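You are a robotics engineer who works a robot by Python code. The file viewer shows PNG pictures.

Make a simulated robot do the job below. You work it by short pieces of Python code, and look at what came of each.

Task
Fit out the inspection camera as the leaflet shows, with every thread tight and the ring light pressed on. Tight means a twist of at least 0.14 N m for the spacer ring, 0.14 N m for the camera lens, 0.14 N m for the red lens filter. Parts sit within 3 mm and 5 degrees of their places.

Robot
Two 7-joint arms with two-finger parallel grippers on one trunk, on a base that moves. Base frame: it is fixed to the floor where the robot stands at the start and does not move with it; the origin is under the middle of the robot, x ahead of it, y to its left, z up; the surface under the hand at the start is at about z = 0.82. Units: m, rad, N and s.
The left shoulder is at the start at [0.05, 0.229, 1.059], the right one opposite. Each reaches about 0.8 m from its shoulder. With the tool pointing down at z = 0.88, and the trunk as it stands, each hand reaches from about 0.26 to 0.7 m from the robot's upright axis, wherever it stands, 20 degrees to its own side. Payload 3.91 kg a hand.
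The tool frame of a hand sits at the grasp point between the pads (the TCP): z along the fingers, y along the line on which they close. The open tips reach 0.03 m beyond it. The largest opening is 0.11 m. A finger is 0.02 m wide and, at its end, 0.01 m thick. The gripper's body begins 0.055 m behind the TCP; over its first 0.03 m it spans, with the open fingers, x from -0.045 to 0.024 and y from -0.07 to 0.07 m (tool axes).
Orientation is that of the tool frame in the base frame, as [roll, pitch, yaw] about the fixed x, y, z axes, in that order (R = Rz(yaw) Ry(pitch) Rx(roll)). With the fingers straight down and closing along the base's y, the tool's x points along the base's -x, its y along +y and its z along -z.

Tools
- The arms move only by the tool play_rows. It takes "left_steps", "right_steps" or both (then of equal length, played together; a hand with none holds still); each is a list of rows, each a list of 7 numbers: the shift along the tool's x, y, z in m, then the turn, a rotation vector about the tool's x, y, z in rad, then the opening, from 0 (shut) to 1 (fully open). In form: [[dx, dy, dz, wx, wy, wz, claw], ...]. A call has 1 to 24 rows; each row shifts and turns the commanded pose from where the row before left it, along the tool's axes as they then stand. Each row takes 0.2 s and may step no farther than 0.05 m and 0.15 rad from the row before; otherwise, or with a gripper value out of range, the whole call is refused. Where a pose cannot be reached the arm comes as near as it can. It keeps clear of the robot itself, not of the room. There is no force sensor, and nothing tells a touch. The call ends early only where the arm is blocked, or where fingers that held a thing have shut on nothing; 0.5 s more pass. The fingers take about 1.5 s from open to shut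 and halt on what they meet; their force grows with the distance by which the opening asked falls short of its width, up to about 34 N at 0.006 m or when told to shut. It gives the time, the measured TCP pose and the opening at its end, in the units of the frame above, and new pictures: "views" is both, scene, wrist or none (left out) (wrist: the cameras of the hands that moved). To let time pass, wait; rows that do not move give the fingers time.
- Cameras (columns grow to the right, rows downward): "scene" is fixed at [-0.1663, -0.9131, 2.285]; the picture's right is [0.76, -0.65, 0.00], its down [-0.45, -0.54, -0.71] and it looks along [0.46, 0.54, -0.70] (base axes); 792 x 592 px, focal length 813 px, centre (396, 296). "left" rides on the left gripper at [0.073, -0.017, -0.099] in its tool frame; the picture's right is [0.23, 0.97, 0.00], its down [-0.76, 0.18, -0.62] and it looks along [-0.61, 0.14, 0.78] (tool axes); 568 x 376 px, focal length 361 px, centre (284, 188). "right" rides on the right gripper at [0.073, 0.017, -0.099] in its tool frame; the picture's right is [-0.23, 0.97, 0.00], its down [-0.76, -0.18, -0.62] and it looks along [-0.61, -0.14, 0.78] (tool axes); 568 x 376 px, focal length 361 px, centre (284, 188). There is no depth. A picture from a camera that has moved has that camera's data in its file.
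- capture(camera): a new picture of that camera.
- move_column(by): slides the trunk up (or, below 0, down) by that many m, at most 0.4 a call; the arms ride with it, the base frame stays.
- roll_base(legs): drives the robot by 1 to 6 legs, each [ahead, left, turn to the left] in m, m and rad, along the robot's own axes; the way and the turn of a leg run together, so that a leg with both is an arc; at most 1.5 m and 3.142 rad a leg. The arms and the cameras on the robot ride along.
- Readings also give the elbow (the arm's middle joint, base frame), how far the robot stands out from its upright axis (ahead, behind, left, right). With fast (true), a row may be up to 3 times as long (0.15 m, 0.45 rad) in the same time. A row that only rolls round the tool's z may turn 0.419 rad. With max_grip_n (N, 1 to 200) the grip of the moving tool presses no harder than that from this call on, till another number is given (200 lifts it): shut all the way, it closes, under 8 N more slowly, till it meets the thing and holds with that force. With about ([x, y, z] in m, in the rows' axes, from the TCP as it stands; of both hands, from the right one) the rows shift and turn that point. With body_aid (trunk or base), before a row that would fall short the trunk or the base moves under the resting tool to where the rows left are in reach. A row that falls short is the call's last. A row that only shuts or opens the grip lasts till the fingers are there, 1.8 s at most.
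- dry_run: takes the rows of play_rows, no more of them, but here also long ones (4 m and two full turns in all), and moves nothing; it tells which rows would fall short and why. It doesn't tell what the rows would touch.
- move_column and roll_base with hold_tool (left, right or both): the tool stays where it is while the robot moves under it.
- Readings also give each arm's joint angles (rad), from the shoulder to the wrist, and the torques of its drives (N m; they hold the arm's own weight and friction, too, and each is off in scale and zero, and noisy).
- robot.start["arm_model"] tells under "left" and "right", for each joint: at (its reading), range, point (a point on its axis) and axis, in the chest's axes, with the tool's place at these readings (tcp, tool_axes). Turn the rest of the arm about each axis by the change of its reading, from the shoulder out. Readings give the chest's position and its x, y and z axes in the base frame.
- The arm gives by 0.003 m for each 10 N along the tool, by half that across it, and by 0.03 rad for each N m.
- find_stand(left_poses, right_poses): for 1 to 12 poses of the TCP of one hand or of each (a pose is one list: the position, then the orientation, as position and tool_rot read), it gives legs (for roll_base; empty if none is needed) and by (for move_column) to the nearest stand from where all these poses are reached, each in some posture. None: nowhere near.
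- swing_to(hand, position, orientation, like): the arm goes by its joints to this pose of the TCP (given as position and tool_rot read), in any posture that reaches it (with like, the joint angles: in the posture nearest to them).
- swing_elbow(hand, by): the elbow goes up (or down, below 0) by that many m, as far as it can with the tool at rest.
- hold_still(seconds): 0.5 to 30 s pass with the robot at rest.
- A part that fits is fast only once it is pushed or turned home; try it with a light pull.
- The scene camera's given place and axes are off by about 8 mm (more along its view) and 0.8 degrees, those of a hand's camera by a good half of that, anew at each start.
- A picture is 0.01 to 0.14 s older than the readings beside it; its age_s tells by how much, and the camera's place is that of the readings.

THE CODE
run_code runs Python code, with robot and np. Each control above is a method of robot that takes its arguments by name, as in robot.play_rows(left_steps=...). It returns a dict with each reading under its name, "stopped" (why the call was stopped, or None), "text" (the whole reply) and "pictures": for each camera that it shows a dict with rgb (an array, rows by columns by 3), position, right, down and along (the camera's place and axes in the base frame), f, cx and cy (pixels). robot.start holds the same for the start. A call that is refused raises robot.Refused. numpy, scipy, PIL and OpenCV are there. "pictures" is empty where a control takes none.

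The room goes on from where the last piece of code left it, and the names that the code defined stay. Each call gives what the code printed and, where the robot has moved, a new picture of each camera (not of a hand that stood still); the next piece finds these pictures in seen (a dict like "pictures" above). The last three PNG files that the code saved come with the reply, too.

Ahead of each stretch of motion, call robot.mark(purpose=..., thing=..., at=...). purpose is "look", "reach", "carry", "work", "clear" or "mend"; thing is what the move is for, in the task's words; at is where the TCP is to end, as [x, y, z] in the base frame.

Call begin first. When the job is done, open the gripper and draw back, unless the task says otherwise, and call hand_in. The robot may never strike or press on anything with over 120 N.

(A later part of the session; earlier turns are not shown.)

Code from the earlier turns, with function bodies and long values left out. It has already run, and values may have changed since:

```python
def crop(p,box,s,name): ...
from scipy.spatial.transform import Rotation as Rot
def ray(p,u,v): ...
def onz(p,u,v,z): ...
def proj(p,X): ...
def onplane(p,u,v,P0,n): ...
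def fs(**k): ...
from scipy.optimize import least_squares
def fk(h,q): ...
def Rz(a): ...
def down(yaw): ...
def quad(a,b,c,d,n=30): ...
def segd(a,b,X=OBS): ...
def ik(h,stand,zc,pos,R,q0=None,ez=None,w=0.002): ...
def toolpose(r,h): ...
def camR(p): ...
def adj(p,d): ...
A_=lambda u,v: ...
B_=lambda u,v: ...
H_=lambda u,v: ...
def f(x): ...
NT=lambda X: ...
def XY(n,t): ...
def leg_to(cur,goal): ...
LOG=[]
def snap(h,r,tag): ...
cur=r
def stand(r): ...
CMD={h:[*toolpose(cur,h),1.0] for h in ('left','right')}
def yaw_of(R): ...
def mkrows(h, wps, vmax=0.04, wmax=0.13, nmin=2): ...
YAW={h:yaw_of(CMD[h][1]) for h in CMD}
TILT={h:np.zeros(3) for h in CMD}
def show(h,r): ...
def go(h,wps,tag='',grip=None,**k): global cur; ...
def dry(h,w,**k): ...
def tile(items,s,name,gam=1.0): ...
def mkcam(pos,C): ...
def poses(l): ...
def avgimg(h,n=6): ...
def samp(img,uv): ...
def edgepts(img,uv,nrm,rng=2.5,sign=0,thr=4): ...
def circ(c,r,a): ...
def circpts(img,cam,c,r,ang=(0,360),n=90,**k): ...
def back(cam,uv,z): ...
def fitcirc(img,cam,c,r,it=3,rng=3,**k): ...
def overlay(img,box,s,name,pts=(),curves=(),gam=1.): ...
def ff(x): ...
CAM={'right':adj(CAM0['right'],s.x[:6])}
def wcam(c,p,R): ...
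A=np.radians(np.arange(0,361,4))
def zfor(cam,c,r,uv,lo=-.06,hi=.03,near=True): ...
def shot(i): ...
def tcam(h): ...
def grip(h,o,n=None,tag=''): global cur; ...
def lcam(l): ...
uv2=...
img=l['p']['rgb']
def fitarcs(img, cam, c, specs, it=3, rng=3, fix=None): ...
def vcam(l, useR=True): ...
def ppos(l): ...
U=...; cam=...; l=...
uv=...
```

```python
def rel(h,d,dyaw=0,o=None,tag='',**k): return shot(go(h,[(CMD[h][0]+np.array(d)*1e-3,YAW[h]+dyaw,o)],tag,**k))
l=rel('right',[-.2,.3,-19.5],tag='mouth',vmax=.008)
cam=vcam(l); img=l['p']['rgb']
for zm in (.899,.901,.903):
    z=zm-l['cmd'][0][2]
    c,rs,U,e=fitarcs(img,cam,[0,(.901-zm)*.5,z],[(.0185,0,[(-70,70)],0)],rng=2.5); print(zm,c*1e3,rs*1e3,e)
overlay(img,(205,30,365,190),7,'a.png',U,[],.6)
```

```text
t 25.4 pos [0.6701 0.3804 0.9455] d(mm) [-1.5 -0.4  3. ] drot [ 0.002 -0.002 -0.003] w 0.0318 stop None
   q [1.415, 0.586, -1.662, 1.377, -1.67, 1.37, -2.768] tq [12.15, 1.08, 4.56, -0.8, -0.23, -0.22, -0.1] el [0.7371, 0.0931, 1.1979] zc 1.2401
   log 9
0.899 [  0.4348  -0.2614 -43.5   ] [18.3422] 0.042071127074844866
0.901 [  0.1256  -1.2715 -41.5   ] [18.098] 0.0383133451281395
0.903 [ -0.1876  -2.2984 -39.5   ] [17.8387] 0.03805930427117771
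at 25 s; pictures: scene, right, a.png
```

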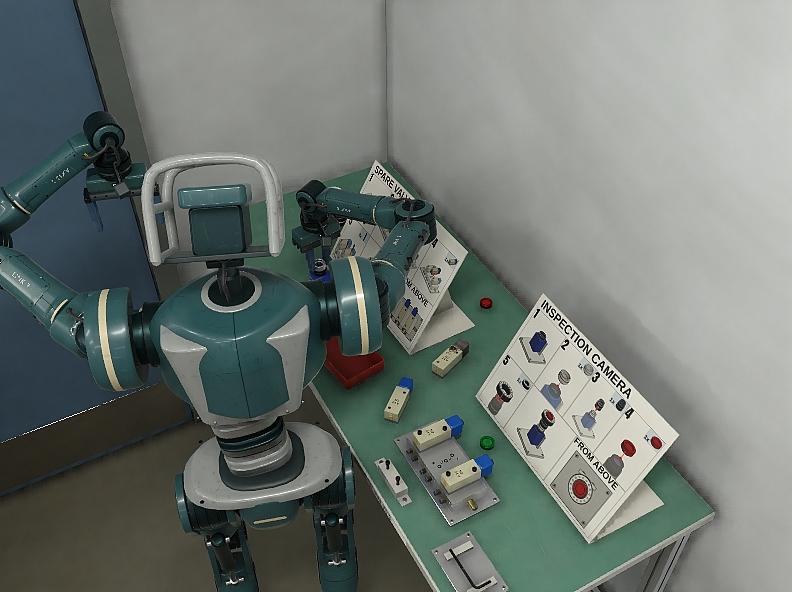

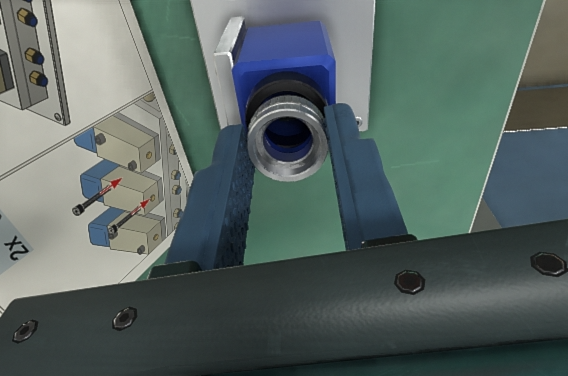

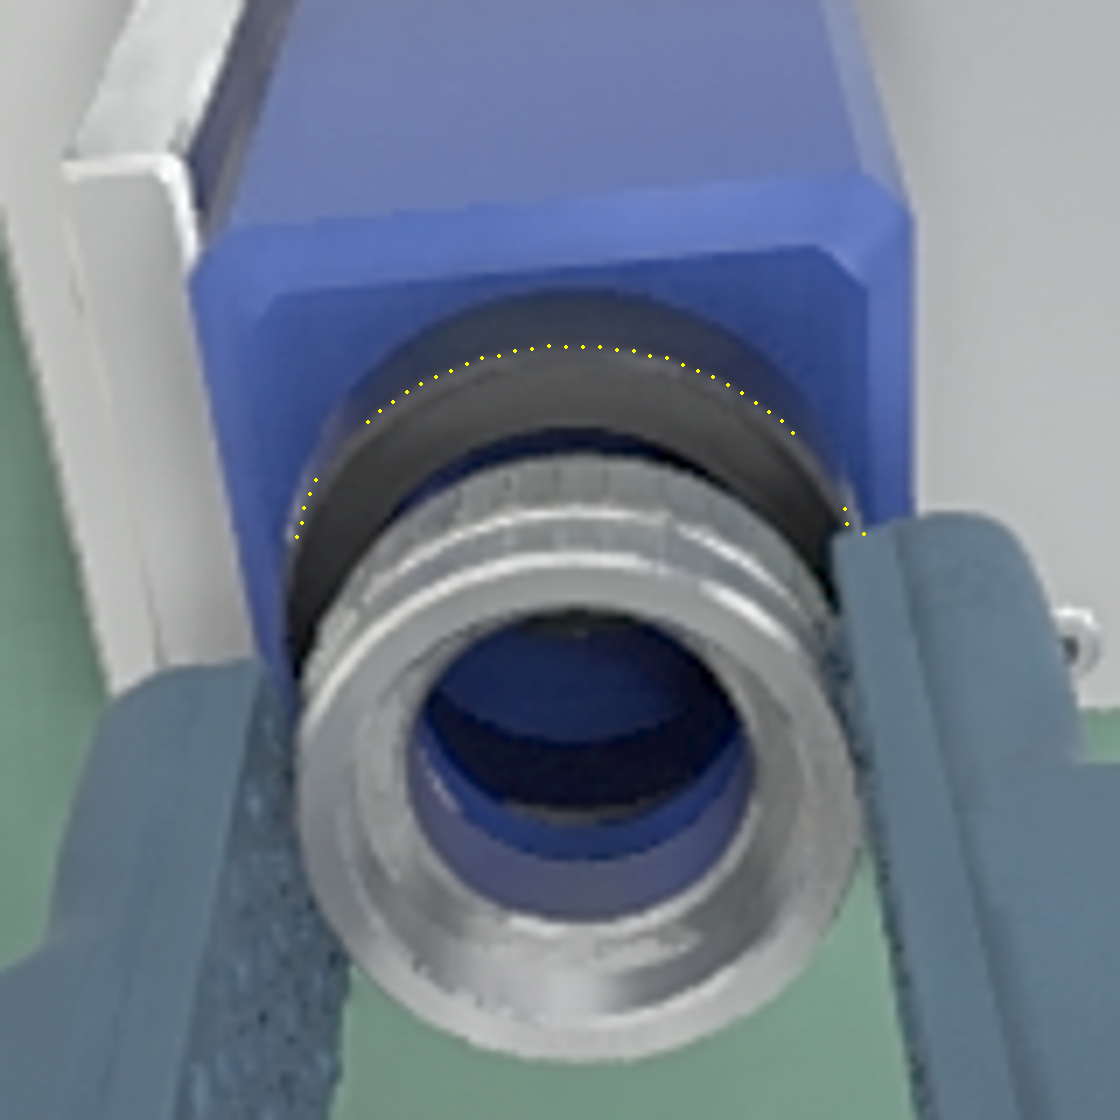

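```python
l7=LOG[7]; cam7=vcam(l7); im7=l7['p']['rgb']
c7,r7,uv,e=fitcirc(im7,cam7,[0,0,-.021],.016,sign=-1); print(c7,r7)
for r_ in (.010,.0103,.0106): print(r_,[zfor(cam7,c7,r_,(288,v)) for v in (145,150.3,160)])
print('collar',zfor(cam7,c7,.016,(288,94.5)))
def circ3(c,ax,r,h,a):
    R=Rot.from_rotvec([ax[0],ax[1],0]).as_matrix(); return np.array(c)+(np.stack([r*np.cos(a),r*np.sin(a),0*a+h],1))@R.T
def fit3(cam,sets,c,ax=(0,0)):
    def f(x):
        R=Rot.from_rotvec([x[3],x[4],0]).as_matrix(); cc=mkcam(R.T@(cam['position']-x[:3]),R.T@camR(cam))
        return np.concatenate([(np.linalg.norm(back(cc,uv,h)[:,:2],axis=1)-r)*1e3 for uv,r,h in sets])
    s=least_squares(f,np.r_[c,ax],loss='cauchy',f_scale=.15,x_scale=[1e-3]*3+[.03]*2); return s.x,np.median(abs(s.fun))
for i in (6,7,8,9):
    l=LOG[i]; cam=vcam(l); uv=circpts(l['p']['rgb'],cam,c7,.016,sign=-1,rng=3); x,e=fit3(cam,[(uv,.01598,0)],c7); print(i,x[:3]*1e3,np.degrees(x[3:]),e, ppos(l))
tile([(LOG[8]['p'],(235,55,345,190)),(LOG[9]['p'],(235,55,345,190))],7,'a.png',.5)
crop(seen['scene'],(295,225,345,295),14,'b.png')
```

```text
[ 0.    -0.    -0.021] 0.015913507018450006
0.01 [array([-0.0186,  0.014 ]), array([-0.0141,  0.0174]), array([-0.0065,  0.0233])]
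0.0103 [array([-0.0191,  0.0145]), array([-0.0146,  0.0179]), array([-0.0069,  0.0237])]
0.0106 [array([-0.0195,  0.015 ]), array([-0.0151,  0.0184]), array([-0.0074,  0.0242])]
collar [-0.0141]
6 [  1.4659   0.3001 -23.3264] [ 1.8895 -1.8703] 0.07886166810814124 [0.9493 0.0006 0.8585]
7 [  0.7122   1.6862 -24.0192] [2.7624 0.7942] 0.09348773986172718 [0.666  0.3816 1.0192]
8 [  0.8829   1.8375 -23.9781] [3.1218 0.3789] 0.08608122960482995 [0.6703 0.3802 0.9619]
9 [  0.4481   0.5966 -22.297 ] [6.637 0.287] 0.08937220205621974 [0.67   0.3813 0.9454]
at 25 s; pictures: a.png, b.png
```

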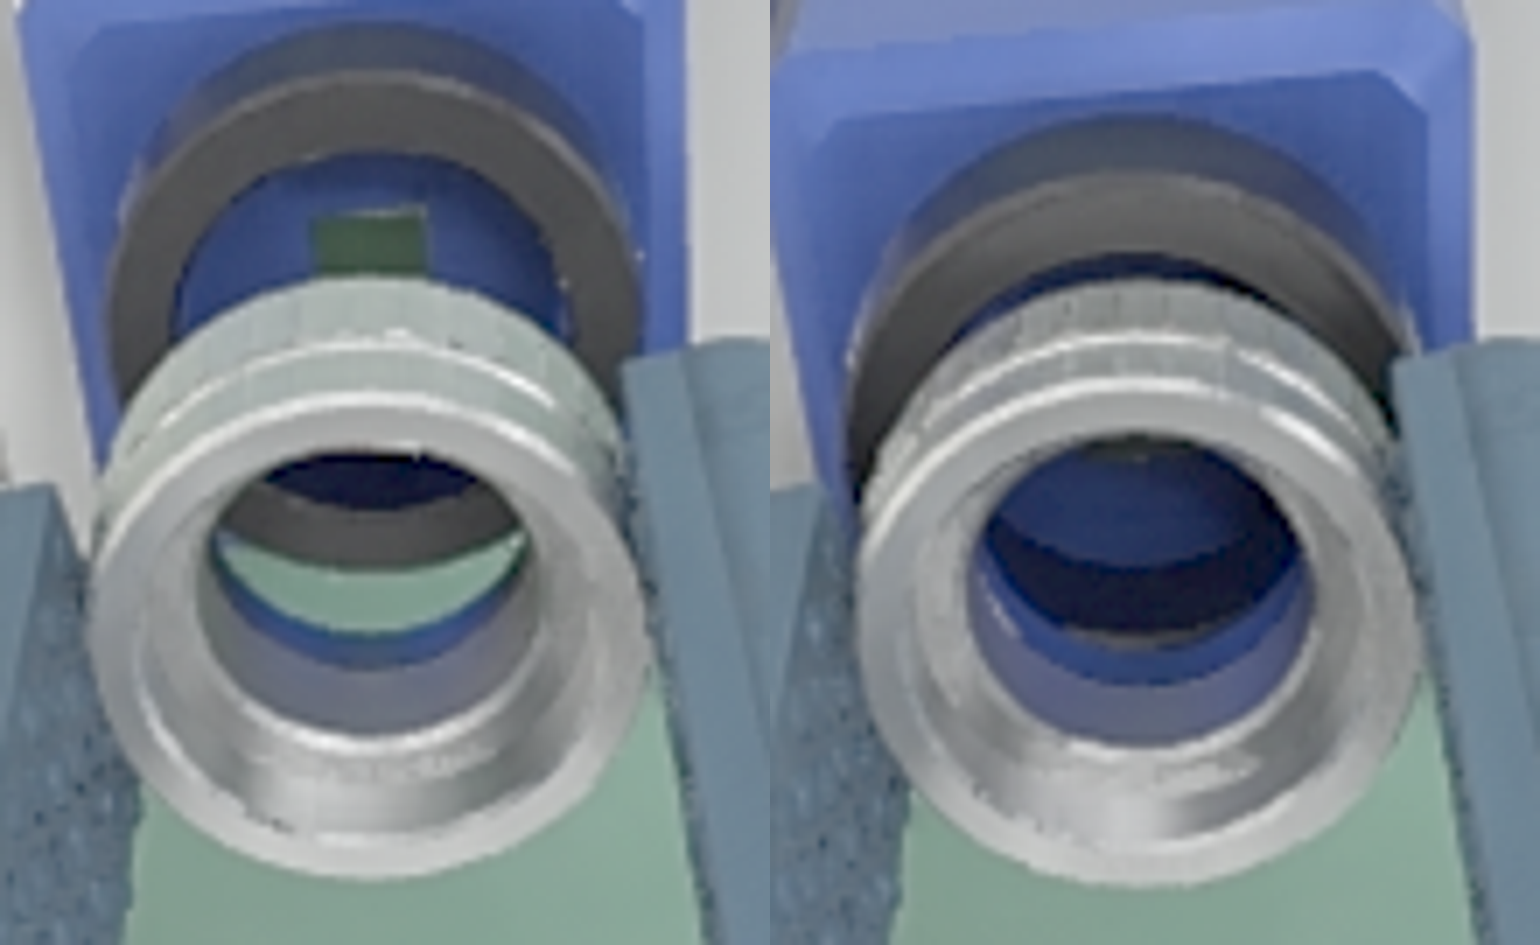

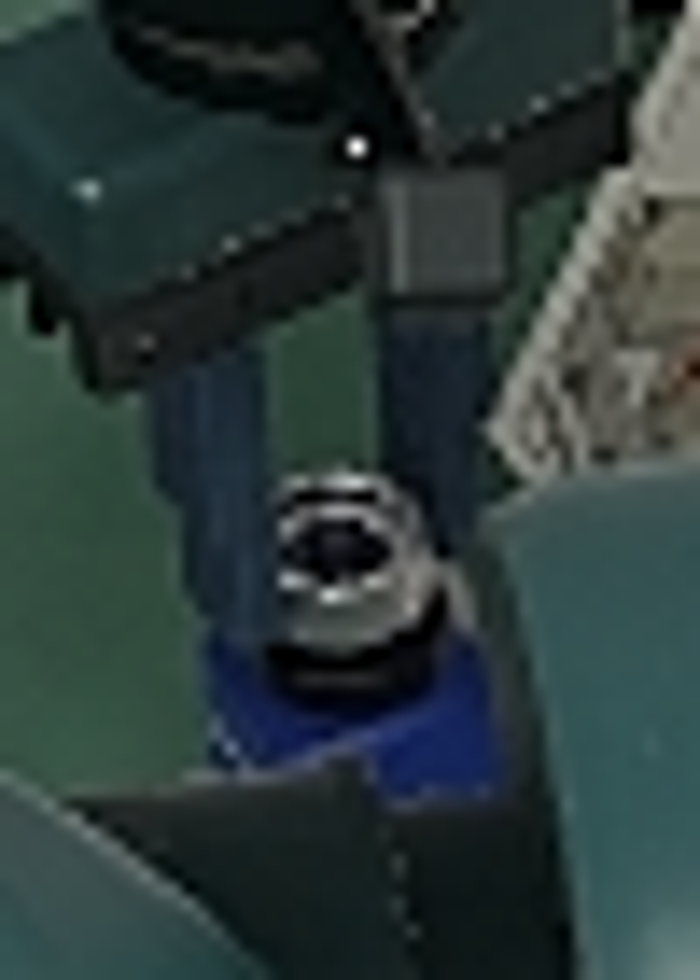

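```python
def mountfit(l,c0,ao,ai,ro=.018,ri=.01296,rng=2):
    cam=vcam(l); c,rs,U,e=fitarcs(l['p']['rgb'],cam,c0,[(ro,0,ao,0),(ri,0,ai,0)],rng=rng,fix=True)
    f=lambda x:np.concatenate([(np.linalg.norm(back(cam,u,x[2])[:,:2]-x[:2],axis=1)-r)*1e3 for u,r in zip(U,(ro,ri))])
    s=least_squares(f,c,loss='cauchy',f_scale=.15,x_scale=1e-3); return s.x,U
for i,c0,ao,ai in ((7,[.0031,-.0021,-.114],[(-180,180)],[(-180,180)]),(8,[-.0008,-.0018,-.056],[(-85,85),(158,202)],[(-75,75),(158,202)]),(9,[-.0002,-.0022,-.0395],[(-72,70)],[(-48,45),(168,192)])):
    x,U=mountfit(LOG[i],c0,ao,ai); print(i,x*1e3,x+ppos(LOG[i]))
overlay(LOG[9]['p']['rgb'],(205,30,365,190),7,'a.png',U,[],.6)
```

```text
7 [   2.9735   -2.5707 -112.691 ] [0.669  0.379  0.9065]
8 [ -0.7926  -1.7418 -56.1245] [0.6695 0.3785 0.9058]
9 [ -0.0592  -2.0806 -39.7815] [0.67   0.3792 0.9056]
at 25 s; pictures: a.png
```

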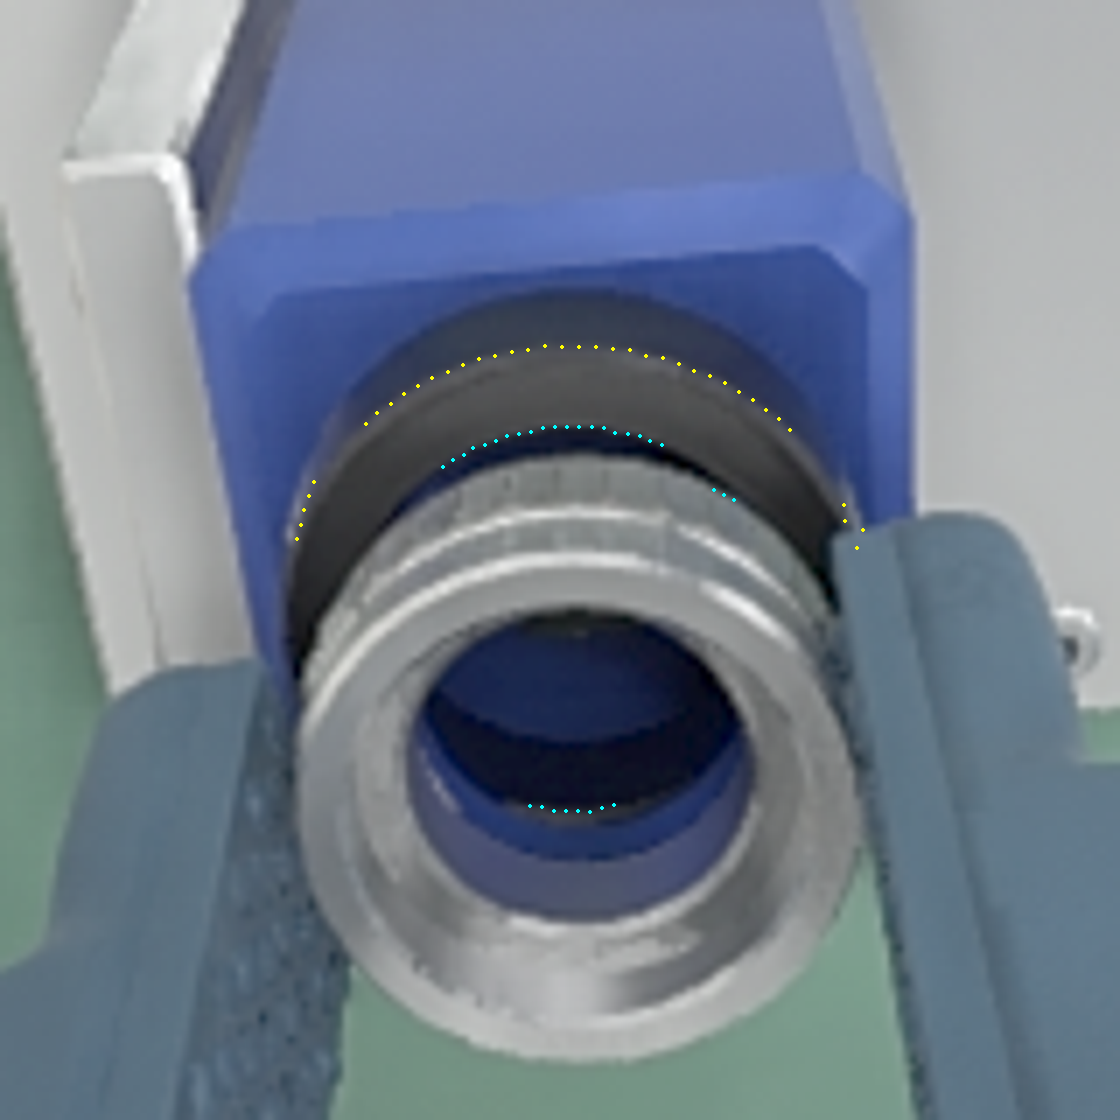

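```python
robot.mark(purpose='mend',thing='spacer ring',at=[0.6695,0.3788,0.948])
p=CMD['right'][0]
l=shot(go('right',[(p+[0,0,.0045],None,None),(p+[-.0004,-.0023,.0058],None,None)],'shift',vmax=.004))
x,U=mountfit(l,[0,0,-.042],[(-72,70)],[(-40,40)]); print(x*1e3,x+ppos(l))
cam=vcam(l); uv=circpts(l['p']['rgb'],cam,c7,.016,sign=-1,rng=3); xs,e=fit3(cam,[(uv,.01598,0)],c7); print(xs[:3]*1e3,np.degrees(xs[3:]))
overlay(l['p']['rgb'],(205,30,365,190),7,'a.png',U+[uv],[],.6)
```

```text
t 26.5 pos [0.6702 0.3777 0.9483] d(mm) [-1.  -0.8  0. ] drot [ 0.    -0.001 -0.003] w 0.0312 stop None
   q [1.421, 0.599, -1.66, 1.4, -1.67, 1.377, -2.758] tq [14.46, 0.87, 5.64, -0.08, -0.08, 0.16, -0.04] el [0.7408, 0.0895, 1.1983] zc 1.2405
   log 10
[ -0.1588   0.881  -42.456 ] [0.6695 0.3797 0.9061]
[  0.3333   0.1293 -24.0874] [ 51.6641 -19.1513]
at 27 s; pictures: scene, right, a.png
```

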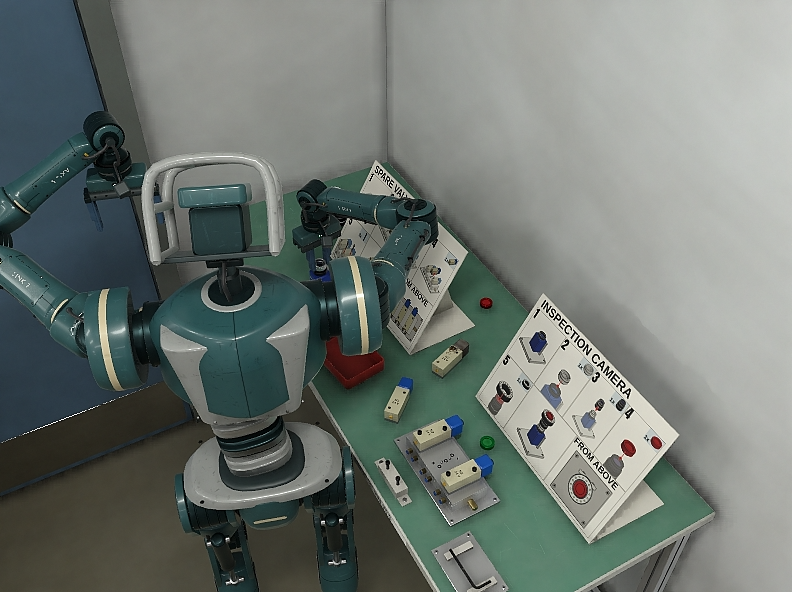

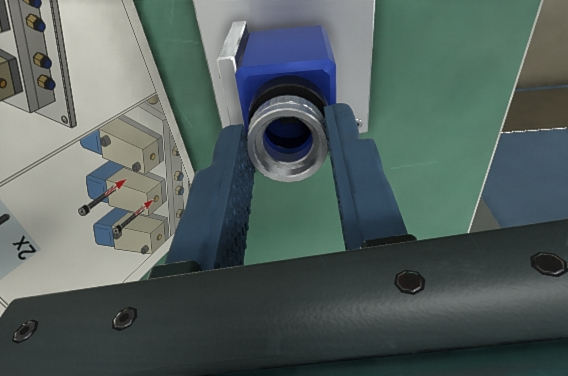

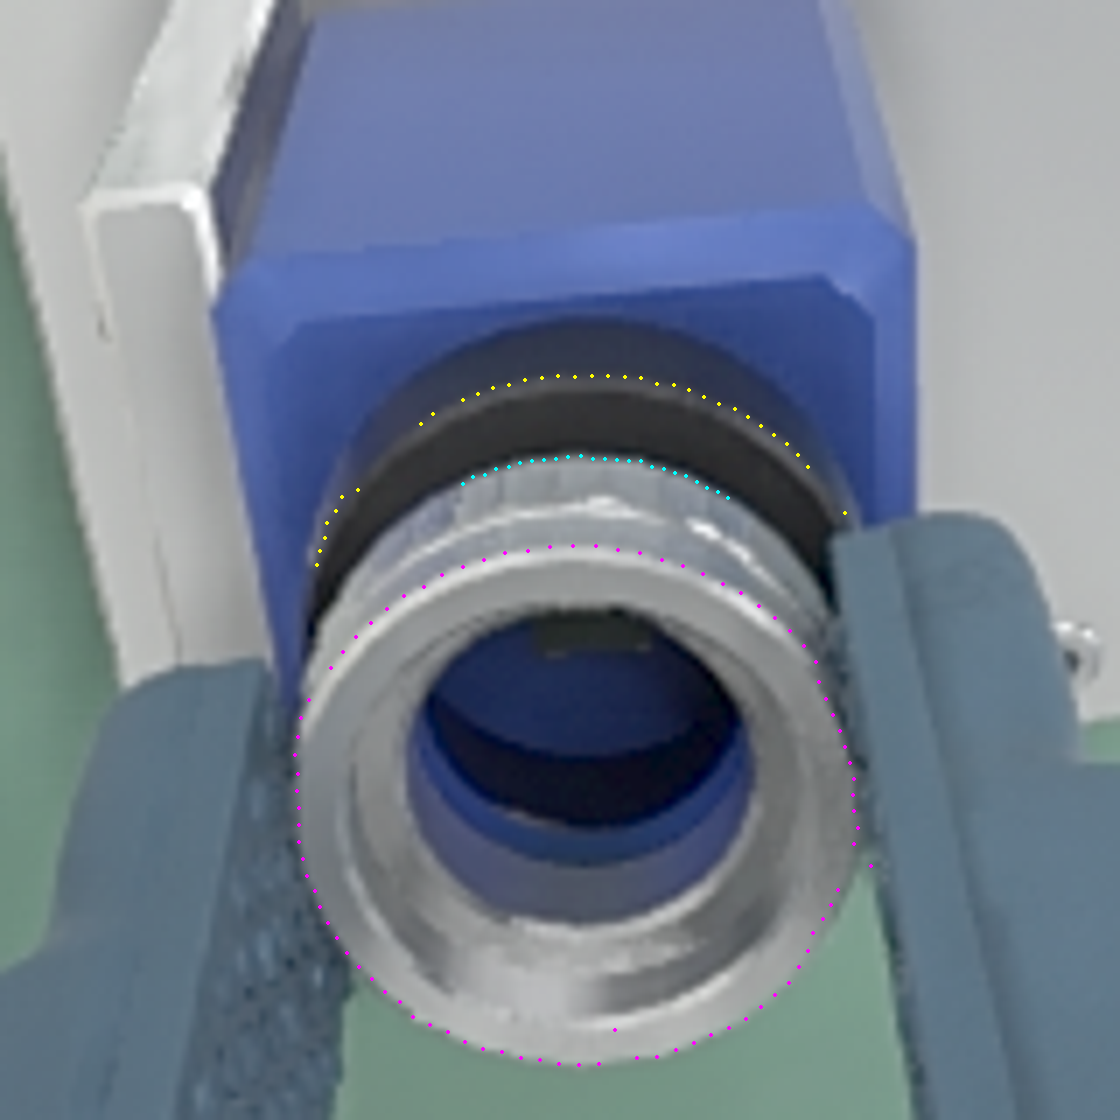

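```python
def pts3(img,cam,x,r,h,arc,rng=2,sign=0):
    R=Rot.from_rotvec([x[3],x[4],0]).as_matrix(); cc=mkcam(R.T@(cam['position']-x[:3]),R.T@camR(cam)); a0=np.degrees(np.arctan2(cc['position'][1],cc['position'][0]))
    return circpts(img,cc,[0,0,h],r,ang=(a0+arc[0],a0+arc[1]),n=int((arc[1]-arc[0])/3),rng=rng,sign=sign,thr=2)
SPM=[(.01591,0,(-180,180),-1),(.016,-.0141,(-40,40),0),(.0103,-.0191,(145,215),0)]
def spfit(l,x0=(0,0,-.021,0,0),model=SPM):
    cam=vcam(l); x=np.array(x0,float)
    for rng in (2.5,1.5):
        sets=[(pts3(l['p']['rgb'],cam,x,r,h,arc,rng,sg),r,h) for r,h,arc,sg in model]; x,e=fit3(cam,sets,x[:3],x[3:])
    bot=x[:3]+Rot.from_rotvec([x[3],x[4],0]).apply([0,0,-.019]); print('top',(x[:3]*1e3).round(2),'tilt',np.degrees(x[3:]).round(2),'bottom',(bot*1e3).round(2),round(e,3)); return x,[s[0] for s in sets]
spfit(LOG[7]);spfit(LOG[8]);spfit(LOG[9],(0,-.0004,-.021,.07,0));xs,U=spfit(LOG[10],(0,-.0005,-.021,.09,0))
for z in (-.042,-.0425,-.043):
    c,rs,U2,e=fitarcs(l['p']['rgb'],vcam(l),[0,.0008,z],[(.018,0,[(-72,70)],0)],rng=2,fix=True); print(c*1e3)
overlay(l['p']['rgb'],(205,30,365,190),7,'a.png',U+U2,[proj(vcam(l),circ(c,.01296,A))],.6)
```

```text
top [  0.13   0.16 -21.35] tilt [0.5  0.33] bottom [  0.02   0.33 -40.35] 0.086
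top [  0.27   0.3  -21.34] tilt [ 1.05 -0.03] bottom [  0.28   0.65 -40.34] 0.072
top [  0.17  -0.23 -20.88] tilt [ 5.33 -0.08] bottom [  0.19   1.53 -39.8 ] 0.077
top [  0.17  -0.53 -20.57] tilt [6.14 0.26] bottom [  0.09   1.5  -39.46] 0.088
[  0.2305   1.6508 -42.    ]
[ -0.1861   0.933  -42.5   ]
[ -0.1015   1.1006 -43.    ]
at 27 s; pictures: a.png
```

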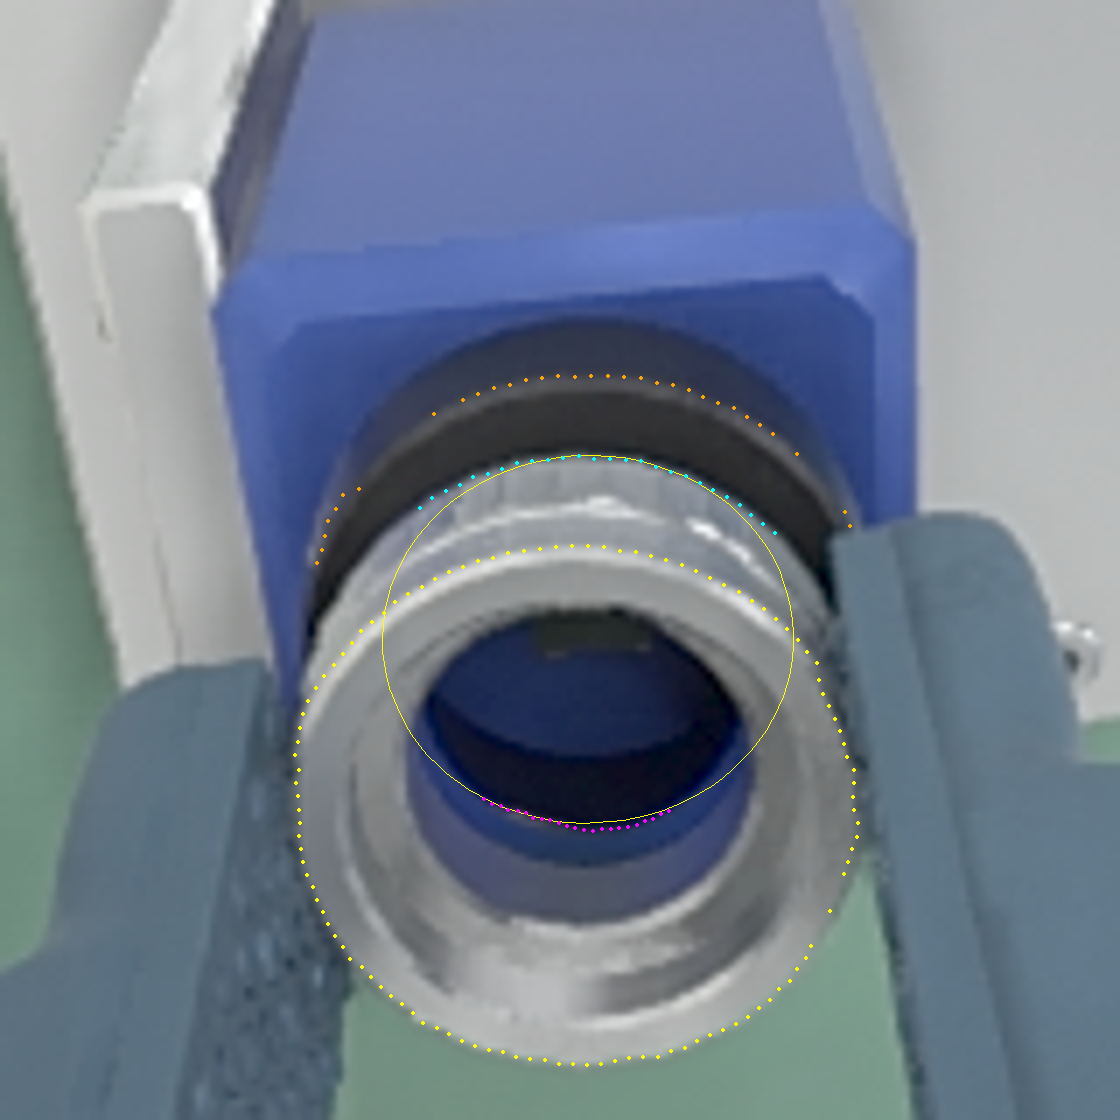

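```python
robot.mark(purpose='carry',thing='spacer ring',at=[0.6695,0.379,0.943])
l=rel('right',[-.15,0,-5.3],tag='in',vmax=.003)
xs,U=spfit(l,xs)
def mrel(l,zm=.906,c0=(0,0)):
    z=zm-ppos(l)[2]; c,rs,U2,e=fitarcs(l['p']['rgb'],vcam(l),[*c0,z],[(.018,0,[(-66,66)],-1)],rng=2.5,fix=True); print('mount',(c*1e3).round(2),'ppos',ppos(l)); return c,U2
c,U2=mrel(l,c0=(0,.001))
overlay(l['p']['rgb'],(205,30,365,190),7,'a.png',U+U2,[],.6)
```

```text
t 27.5 pos [0.6706 0.3786 0.9454] d(mm) [-0.5  0.1  2.4] drot [ 0.    -0.001 -0.004] w 0.0312 stop None
   q [1.414, 0.595, -1.662, 1.391, -1.672, 1.372, -2.759] tq [11.33, 0.0, 4.27, -0.78, -0.24, -0.27, -0.03] el [0.7407, 0.0895, 1.1955] zc 1.2406
   log 11
top [  0.49   0.22 -21.02] tilt [1.58 1.42] bottom [  0.02   0.74 -40.01] 0.097
mount [  0.22   0.4  -39.47] ppos [0.6694 0.3792 0.9455]
at 28 s; pictures: scene, right, a.png
```

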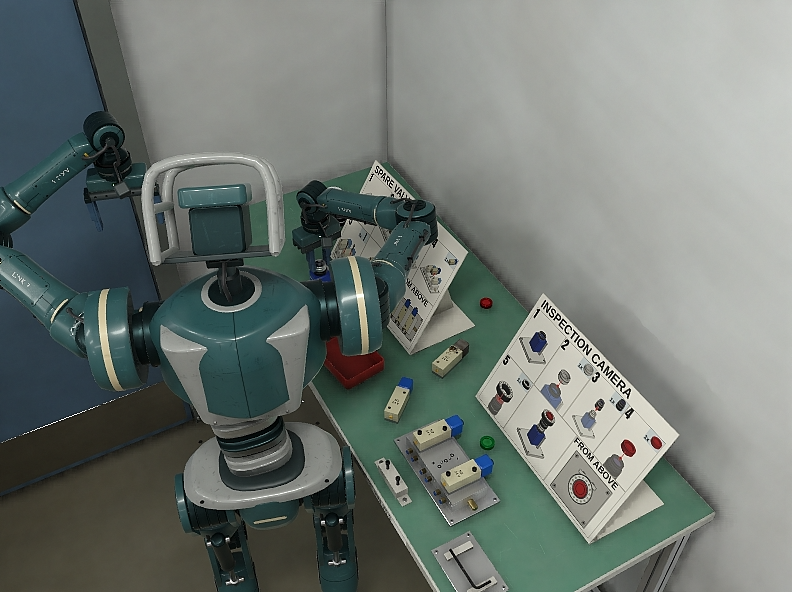

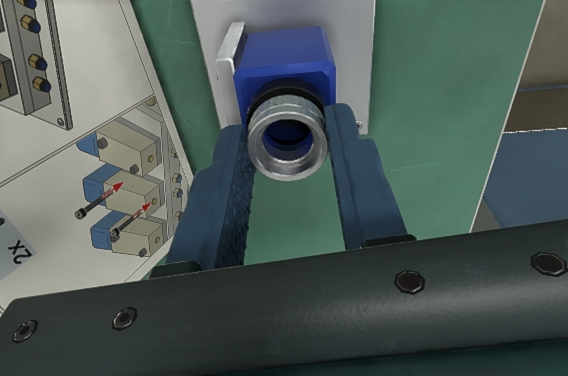

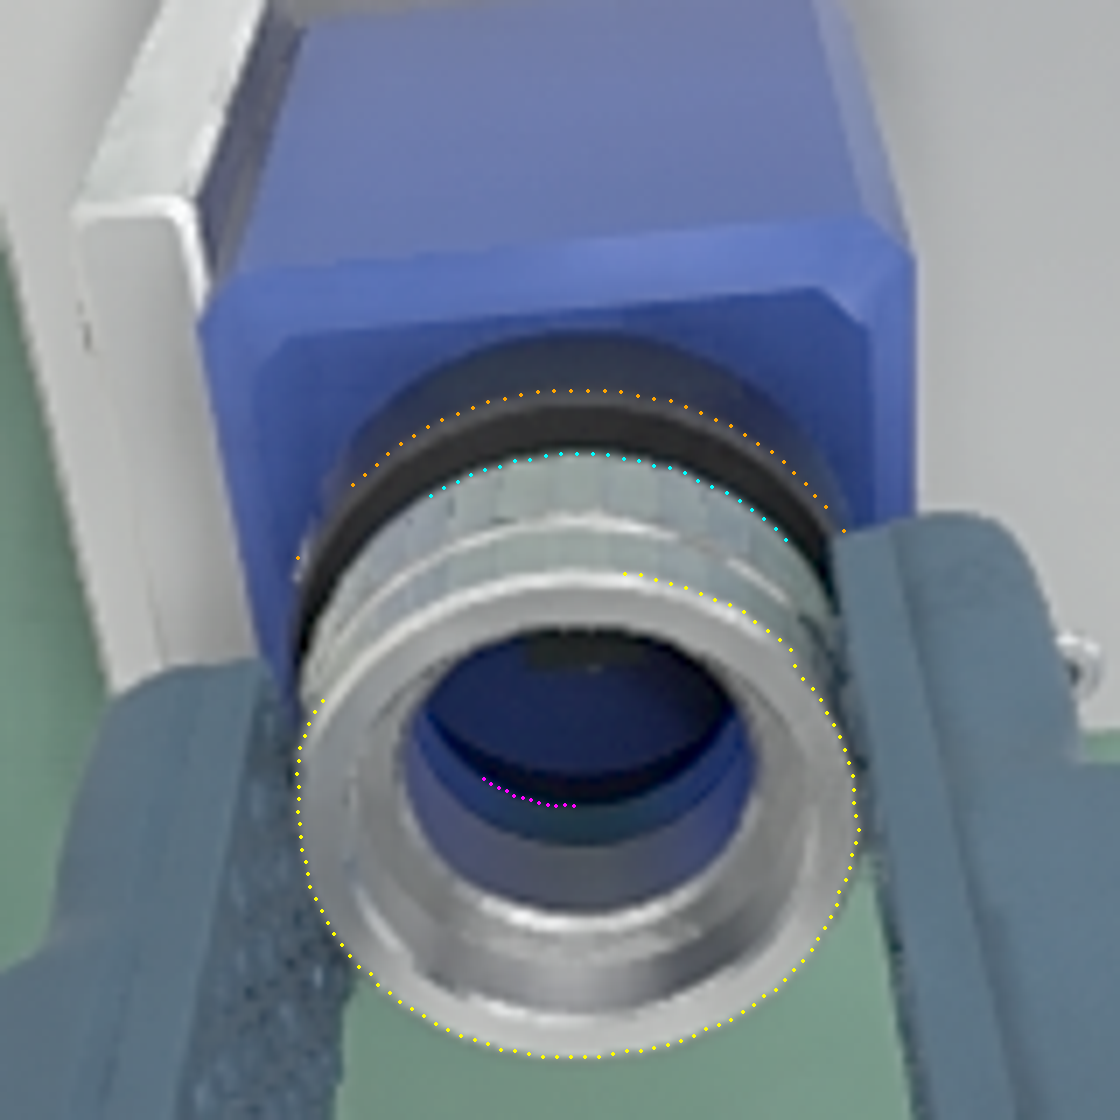

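```python
def roll(h,ang,dz=0,step=0.4,o=None,tag='roll',grip=None):
    # ang>0: clockwise seen from above; dz in mm, down positive
    global cur
    if dz: step=min(step,.148)
    n=int(np.ceil(abs(ang)/step-1e-9)); cl=CMD[h][2] if o is None else o/.11
    rows=[[0,0,dz*1e-3/n,0,0,ang/n,cl]]*n
    for i in range(0,n,24):
        kw={h+'_steps':rows[i:i+24]}
        if grip: kw['max_grip_n']=grip
        cur=robot.play_rows(**kw)
        if cur['stopped']:
            print(cur['text']); CMD[h]=[*toolpose(cur,h),cl]; yy=yaw_of(CMD[h][1]); YAW[h]=yy+2*np.pi*np.round((YAW[h]-ang/2-yy)/2/np.pi); raise RuntimeError('stopped')
    p,R,_=CMD[h]; CMD[h]=[p+R[:,2]*dz*1e-3,R@Rz(ang),cl]; YAW[h]-=ang
    show(h,cur); i=snap(h,cur,tag); LOG[i]['cmd']=(CMD[h][0].copy(),CMD[h][1].copy()); print('   log',i); return shot(i)
robot.mark(purpose='work',thing='spacer ring',at=[0.6695,0.379,0.941])
l=roll('right',1.6,step=.27)
xs,U=spfit(l); c,U2=mrel(l)
overlay(l['p']['rgb'],(205,30,365,190),7,'a.png',U+U2,[],.6)
```

```text
t 29.1 pos [0.6704 0.378  0.943 ] d(mm) [-0.7 -0.5 -0. ] drot [-0.004 -0.004  0.   ] w 0.0305 stop None
   q [1.391, 0.595, -1.628, 1.389, -1.695, 1.391, -1.168] tq [12.65, 1.19, 5.17, -0.14, 0.06, 0.03, 0.0] el [0.7388, 0.0903, 1.1887] zc 1.2389
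   log 12
top [  0.35  -0.29 -19.97] tilt [ 0.36 -0.67] bottom [  0.57  -0.17 -38.97] 0.073
mount [ -0.04  -0.07 -37.14] ppos [0.6697 0.3778 0.9431]
at 29 s; pictures: scene, right, a.png
```

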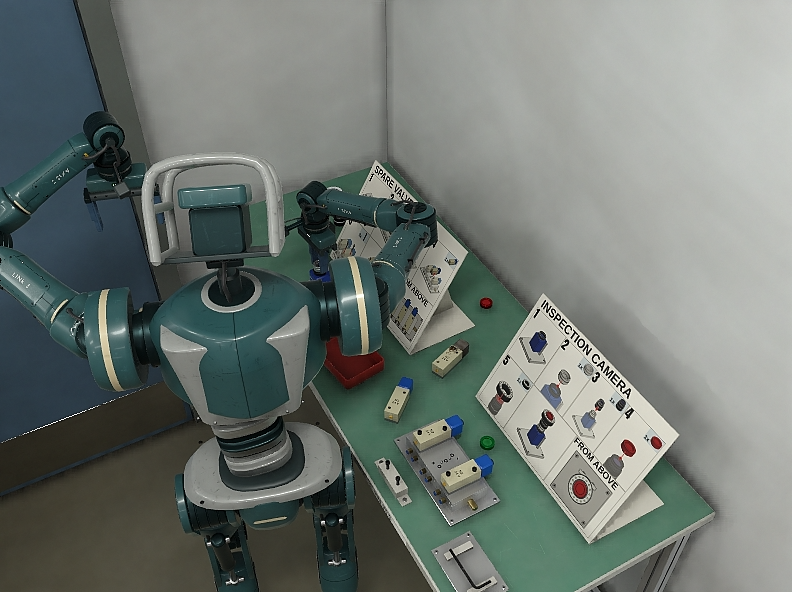

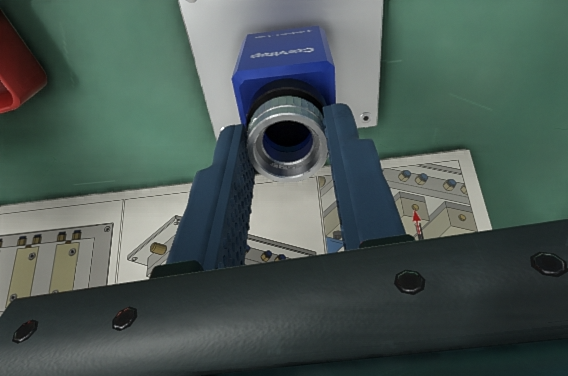

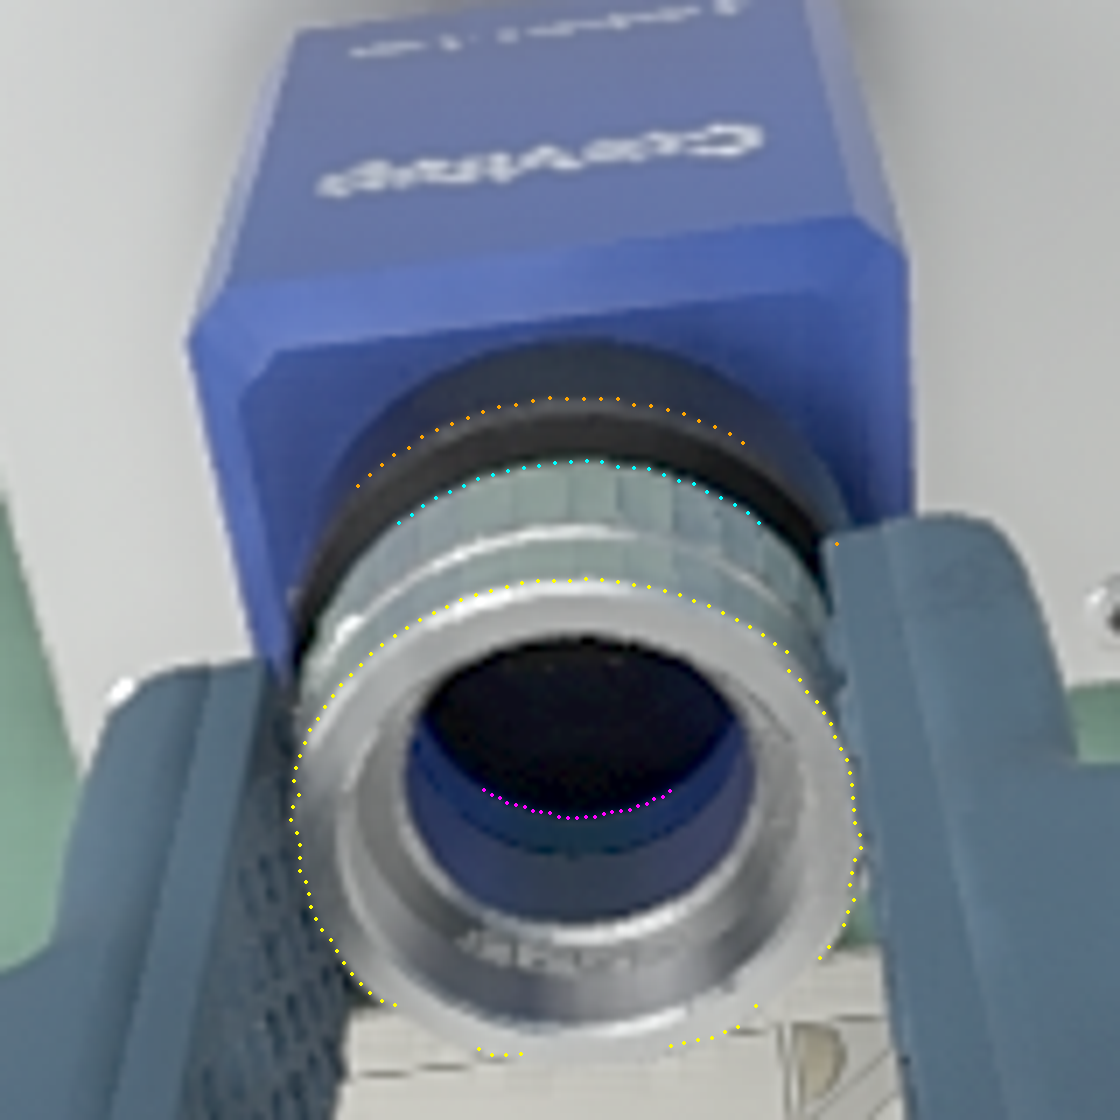

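```python
def nearz(l,r,z0,c=(0,0),arc=25,sign=0,rng=2.5):
    cam=vcam(l); a0=np.degrees(np.arctan2(cam['position'][1]-c[1],cam['position'][0]-c[0]))
    uv=circpts(l['p']['rgb'],cam,[*c,z0],r,ang=(a0-arc,a0+arc),n=25,rng=rng,sign=sign,thr=2)
    if len(uv)<4: return np.nan
    return least_squares(lambda z:(np.linalg.norm(back(cam,uv,z[0])[:,:2]-c,axis=1)-r)*1e3,[z0],x_scale=1e-3,loss='cauchy',f_scale=.2).x[0]
def gap(l):
    a=nearz(l,.018,.906-ppos(l)[2],sign=-1); b=nearz(l,.016,-.0345,sign=-1); print('mount %.2f collar %.2f gap %.2f'%(a*1e3,b*1e3,(b-a)*1e3),ppos(l))
gap(LOG[11]);gap(LOG[12])
def turn(h,ang,dz=0,step=.4,tag='turn',grip=None):
    # first row feeds dz (mm) while starting the turn, the rest are pure rolls
    global cur
    cl=CMD[h][2]; a0=np.sign(ang)*min(.14,abs(ang)); n=int(np.ceil(abs(ang-a0)/step-1e-9))
    rows=[[0,0,dz*1e-3,0,0,float(a0),cl]]+[[0,0,0,0,0,float((ang-a0)/n),cl] for _ in range(n)]
    kw={h+'_steps':rows}
    if grip: kw['max_grip_n']=grip
    cur=robot.play_rows(**kw)
    if cur['stopped']:
        print(cur['text']); CMD[h]=[*toolpose(cur,h),cl]; yy=yaw_of(CMD[h][1]); YAW[h]=yy+2*np.pi*np.round((YAW[h]-ang/2-yy)/2/np.pi); raise RuntimeError('stopped')
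    p,R,_=CMD[h]; CMD[h]=[p+R[:,2]*dz*1e-3,R@Rz(ang),cl]; YAW[h]-=ang
    show(h,cur); i=snap(h,cur,tag); LOG[i]['cmd']=(CMD[h][0].copy(),CMD[h][1].copy()); print('   log',i); return shot(i)
for k in range(2):
    l=turn('right',2.02,dz=.5); gap(l)
    if abs(cur['right_joint torques'][6])>.17: break
tile([(LOG[-2]['p'],(225,50,355,190)),(LOG[-1]['p'],(225,50,355,190))],6,'a.png',.6)
```

```text
mount -38.36 collar -34.16 gap 4.20 [0.6694 0.3792 0.9455]
mount -37.16 collar -33.07 gap 4.08 [0.6697 0.3778 0.9431]
t 30.7 pos [0.67   0.3778 0.9425] d(mm) [-1.1 -0.7 -0. ] drot [-0.005  0.003 -0.001] w 0.0305 stop None
   q [1.325, 0.595, -1.524, 1.388, -1.754, 1.445, 0.843] tq [13.84, 0.97, 5.51, -0.74, -0.37, -0.18, 0.02] el [0.7392, 0.0886, 1.1729] zc 1.239
   log 13
mount -36.70 collar -32.87 gap 3.83 [0.669  0.3785 0.9433]
t 32.3 pos [0.6688 0.3771 0.9433] d(mm) [-2.3 -1.4  1.3] drot [ 0.001 -0.003  0.   ] w 0.0307 stop None
   q [1.257, 0.592, -1.417, 1.395, -1.829, 1.497, 2.855] tq [12.95, 1.45, 4.89, 0.52, -0.16, -0.05, -0.03] el [0.7373, 0.0859, 1.1591] zc 1.2391
   log 14
mount -35.99 collar -32.49 gap 3.50 [0.6689 0.3778 0.9429]
at 32 s; pictures: scene, right, a.png
```

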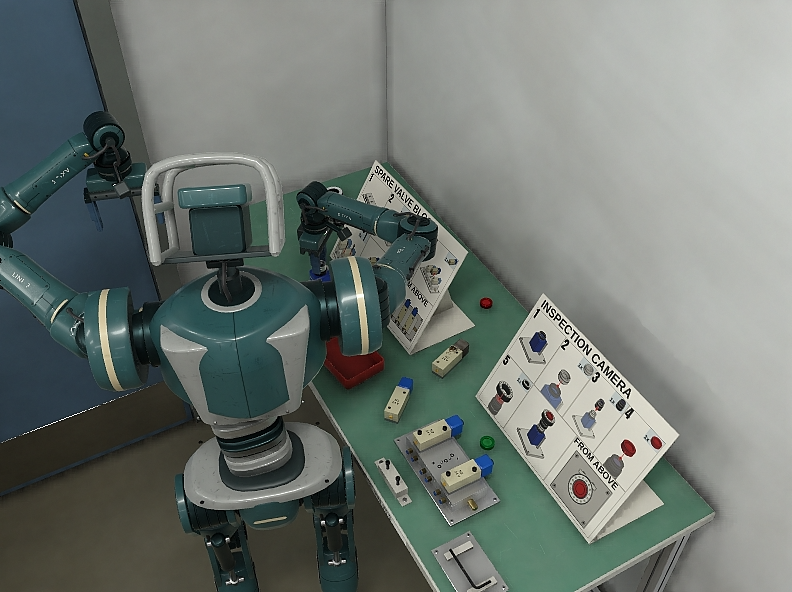

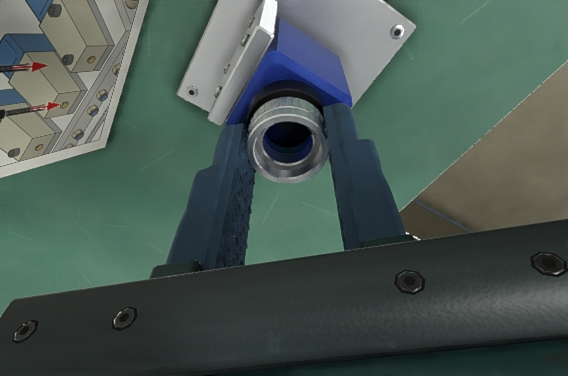

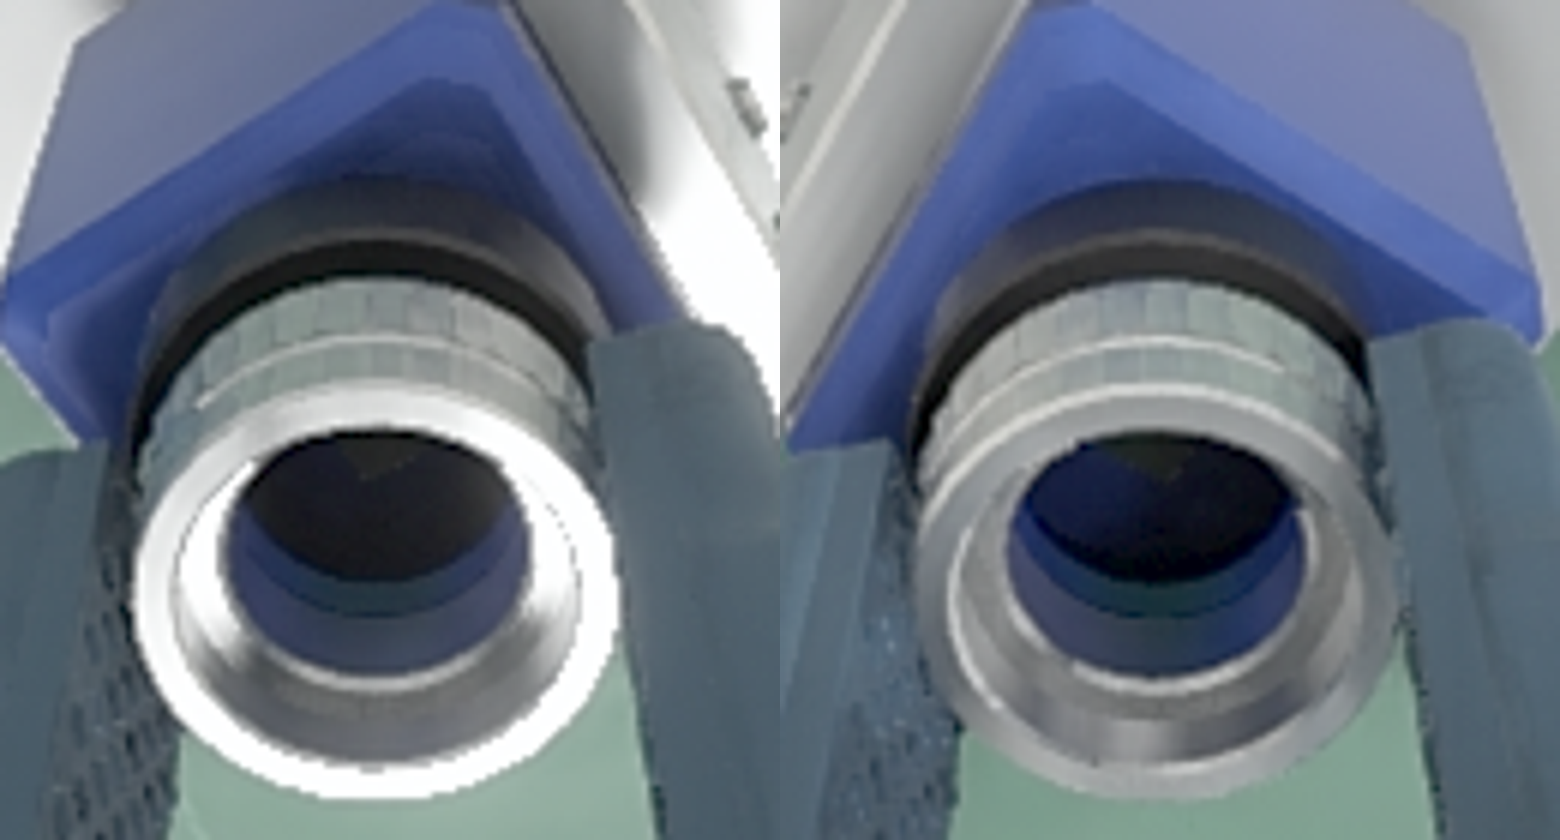

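```python
def rewind(h,ang,o,tag='rewind'):
    global cur
    n=int(np.ceil(ang/.415)); cl=o/.11
    cur=robot.play_rows(**{h+'_steps':[[0,0,0,0,0,0,cl]]+[[0,0,0,0,0,float(-ang/n),cl] for _ in range(n)]})
    if cur['stopped']: print(cur['text']); raise RuntimeError('stopped')
    p,R,_=CMD[h]; CMD[h]=[p,R@Rz(-ang),cl]; YAW[h]+=ang
    show(h,cur); i=snap(h,cur,tag); LOG[i]['cmd']=(CMD[h][0].copy(),CMD[h][1].copy()); print('   log',i); return shot(i)
l=rewind('right',5.7,.042); xs,U=spfit(l,(0,0,-.019,0,0)); gap(l)
overlay(l['p']['rgb'],(205,30,365,190),7,'a.png',U,[],.6)
```

```text
t 36.0 pos [0.6694 0.3778 0.9427] d(mm) [-1.7 -0.7  0.7] drot [ 0.002 -0.001  0.005] w 0.0417 stop None
   q [1.415, 0.593, -1.674, 1.389, -1.67, 1.36, -2.826] tq [13.81, 0.96, 5.9, -0.03, 0.01, 0.03, -0.08] el [0.7389, 0.0915, 1.1952] zc 1.2392
   log 15
top [  0.04  -0.02 -18.19] tilt [0.58 0.2 ] bottom [ -0.02   0.17 -37.19] 0.062
mount -35.84 collar -32.31 gap 3.53 [0.6691 0.3785 0.9419]
at 36 s; pictures: scene, right, a.png
```

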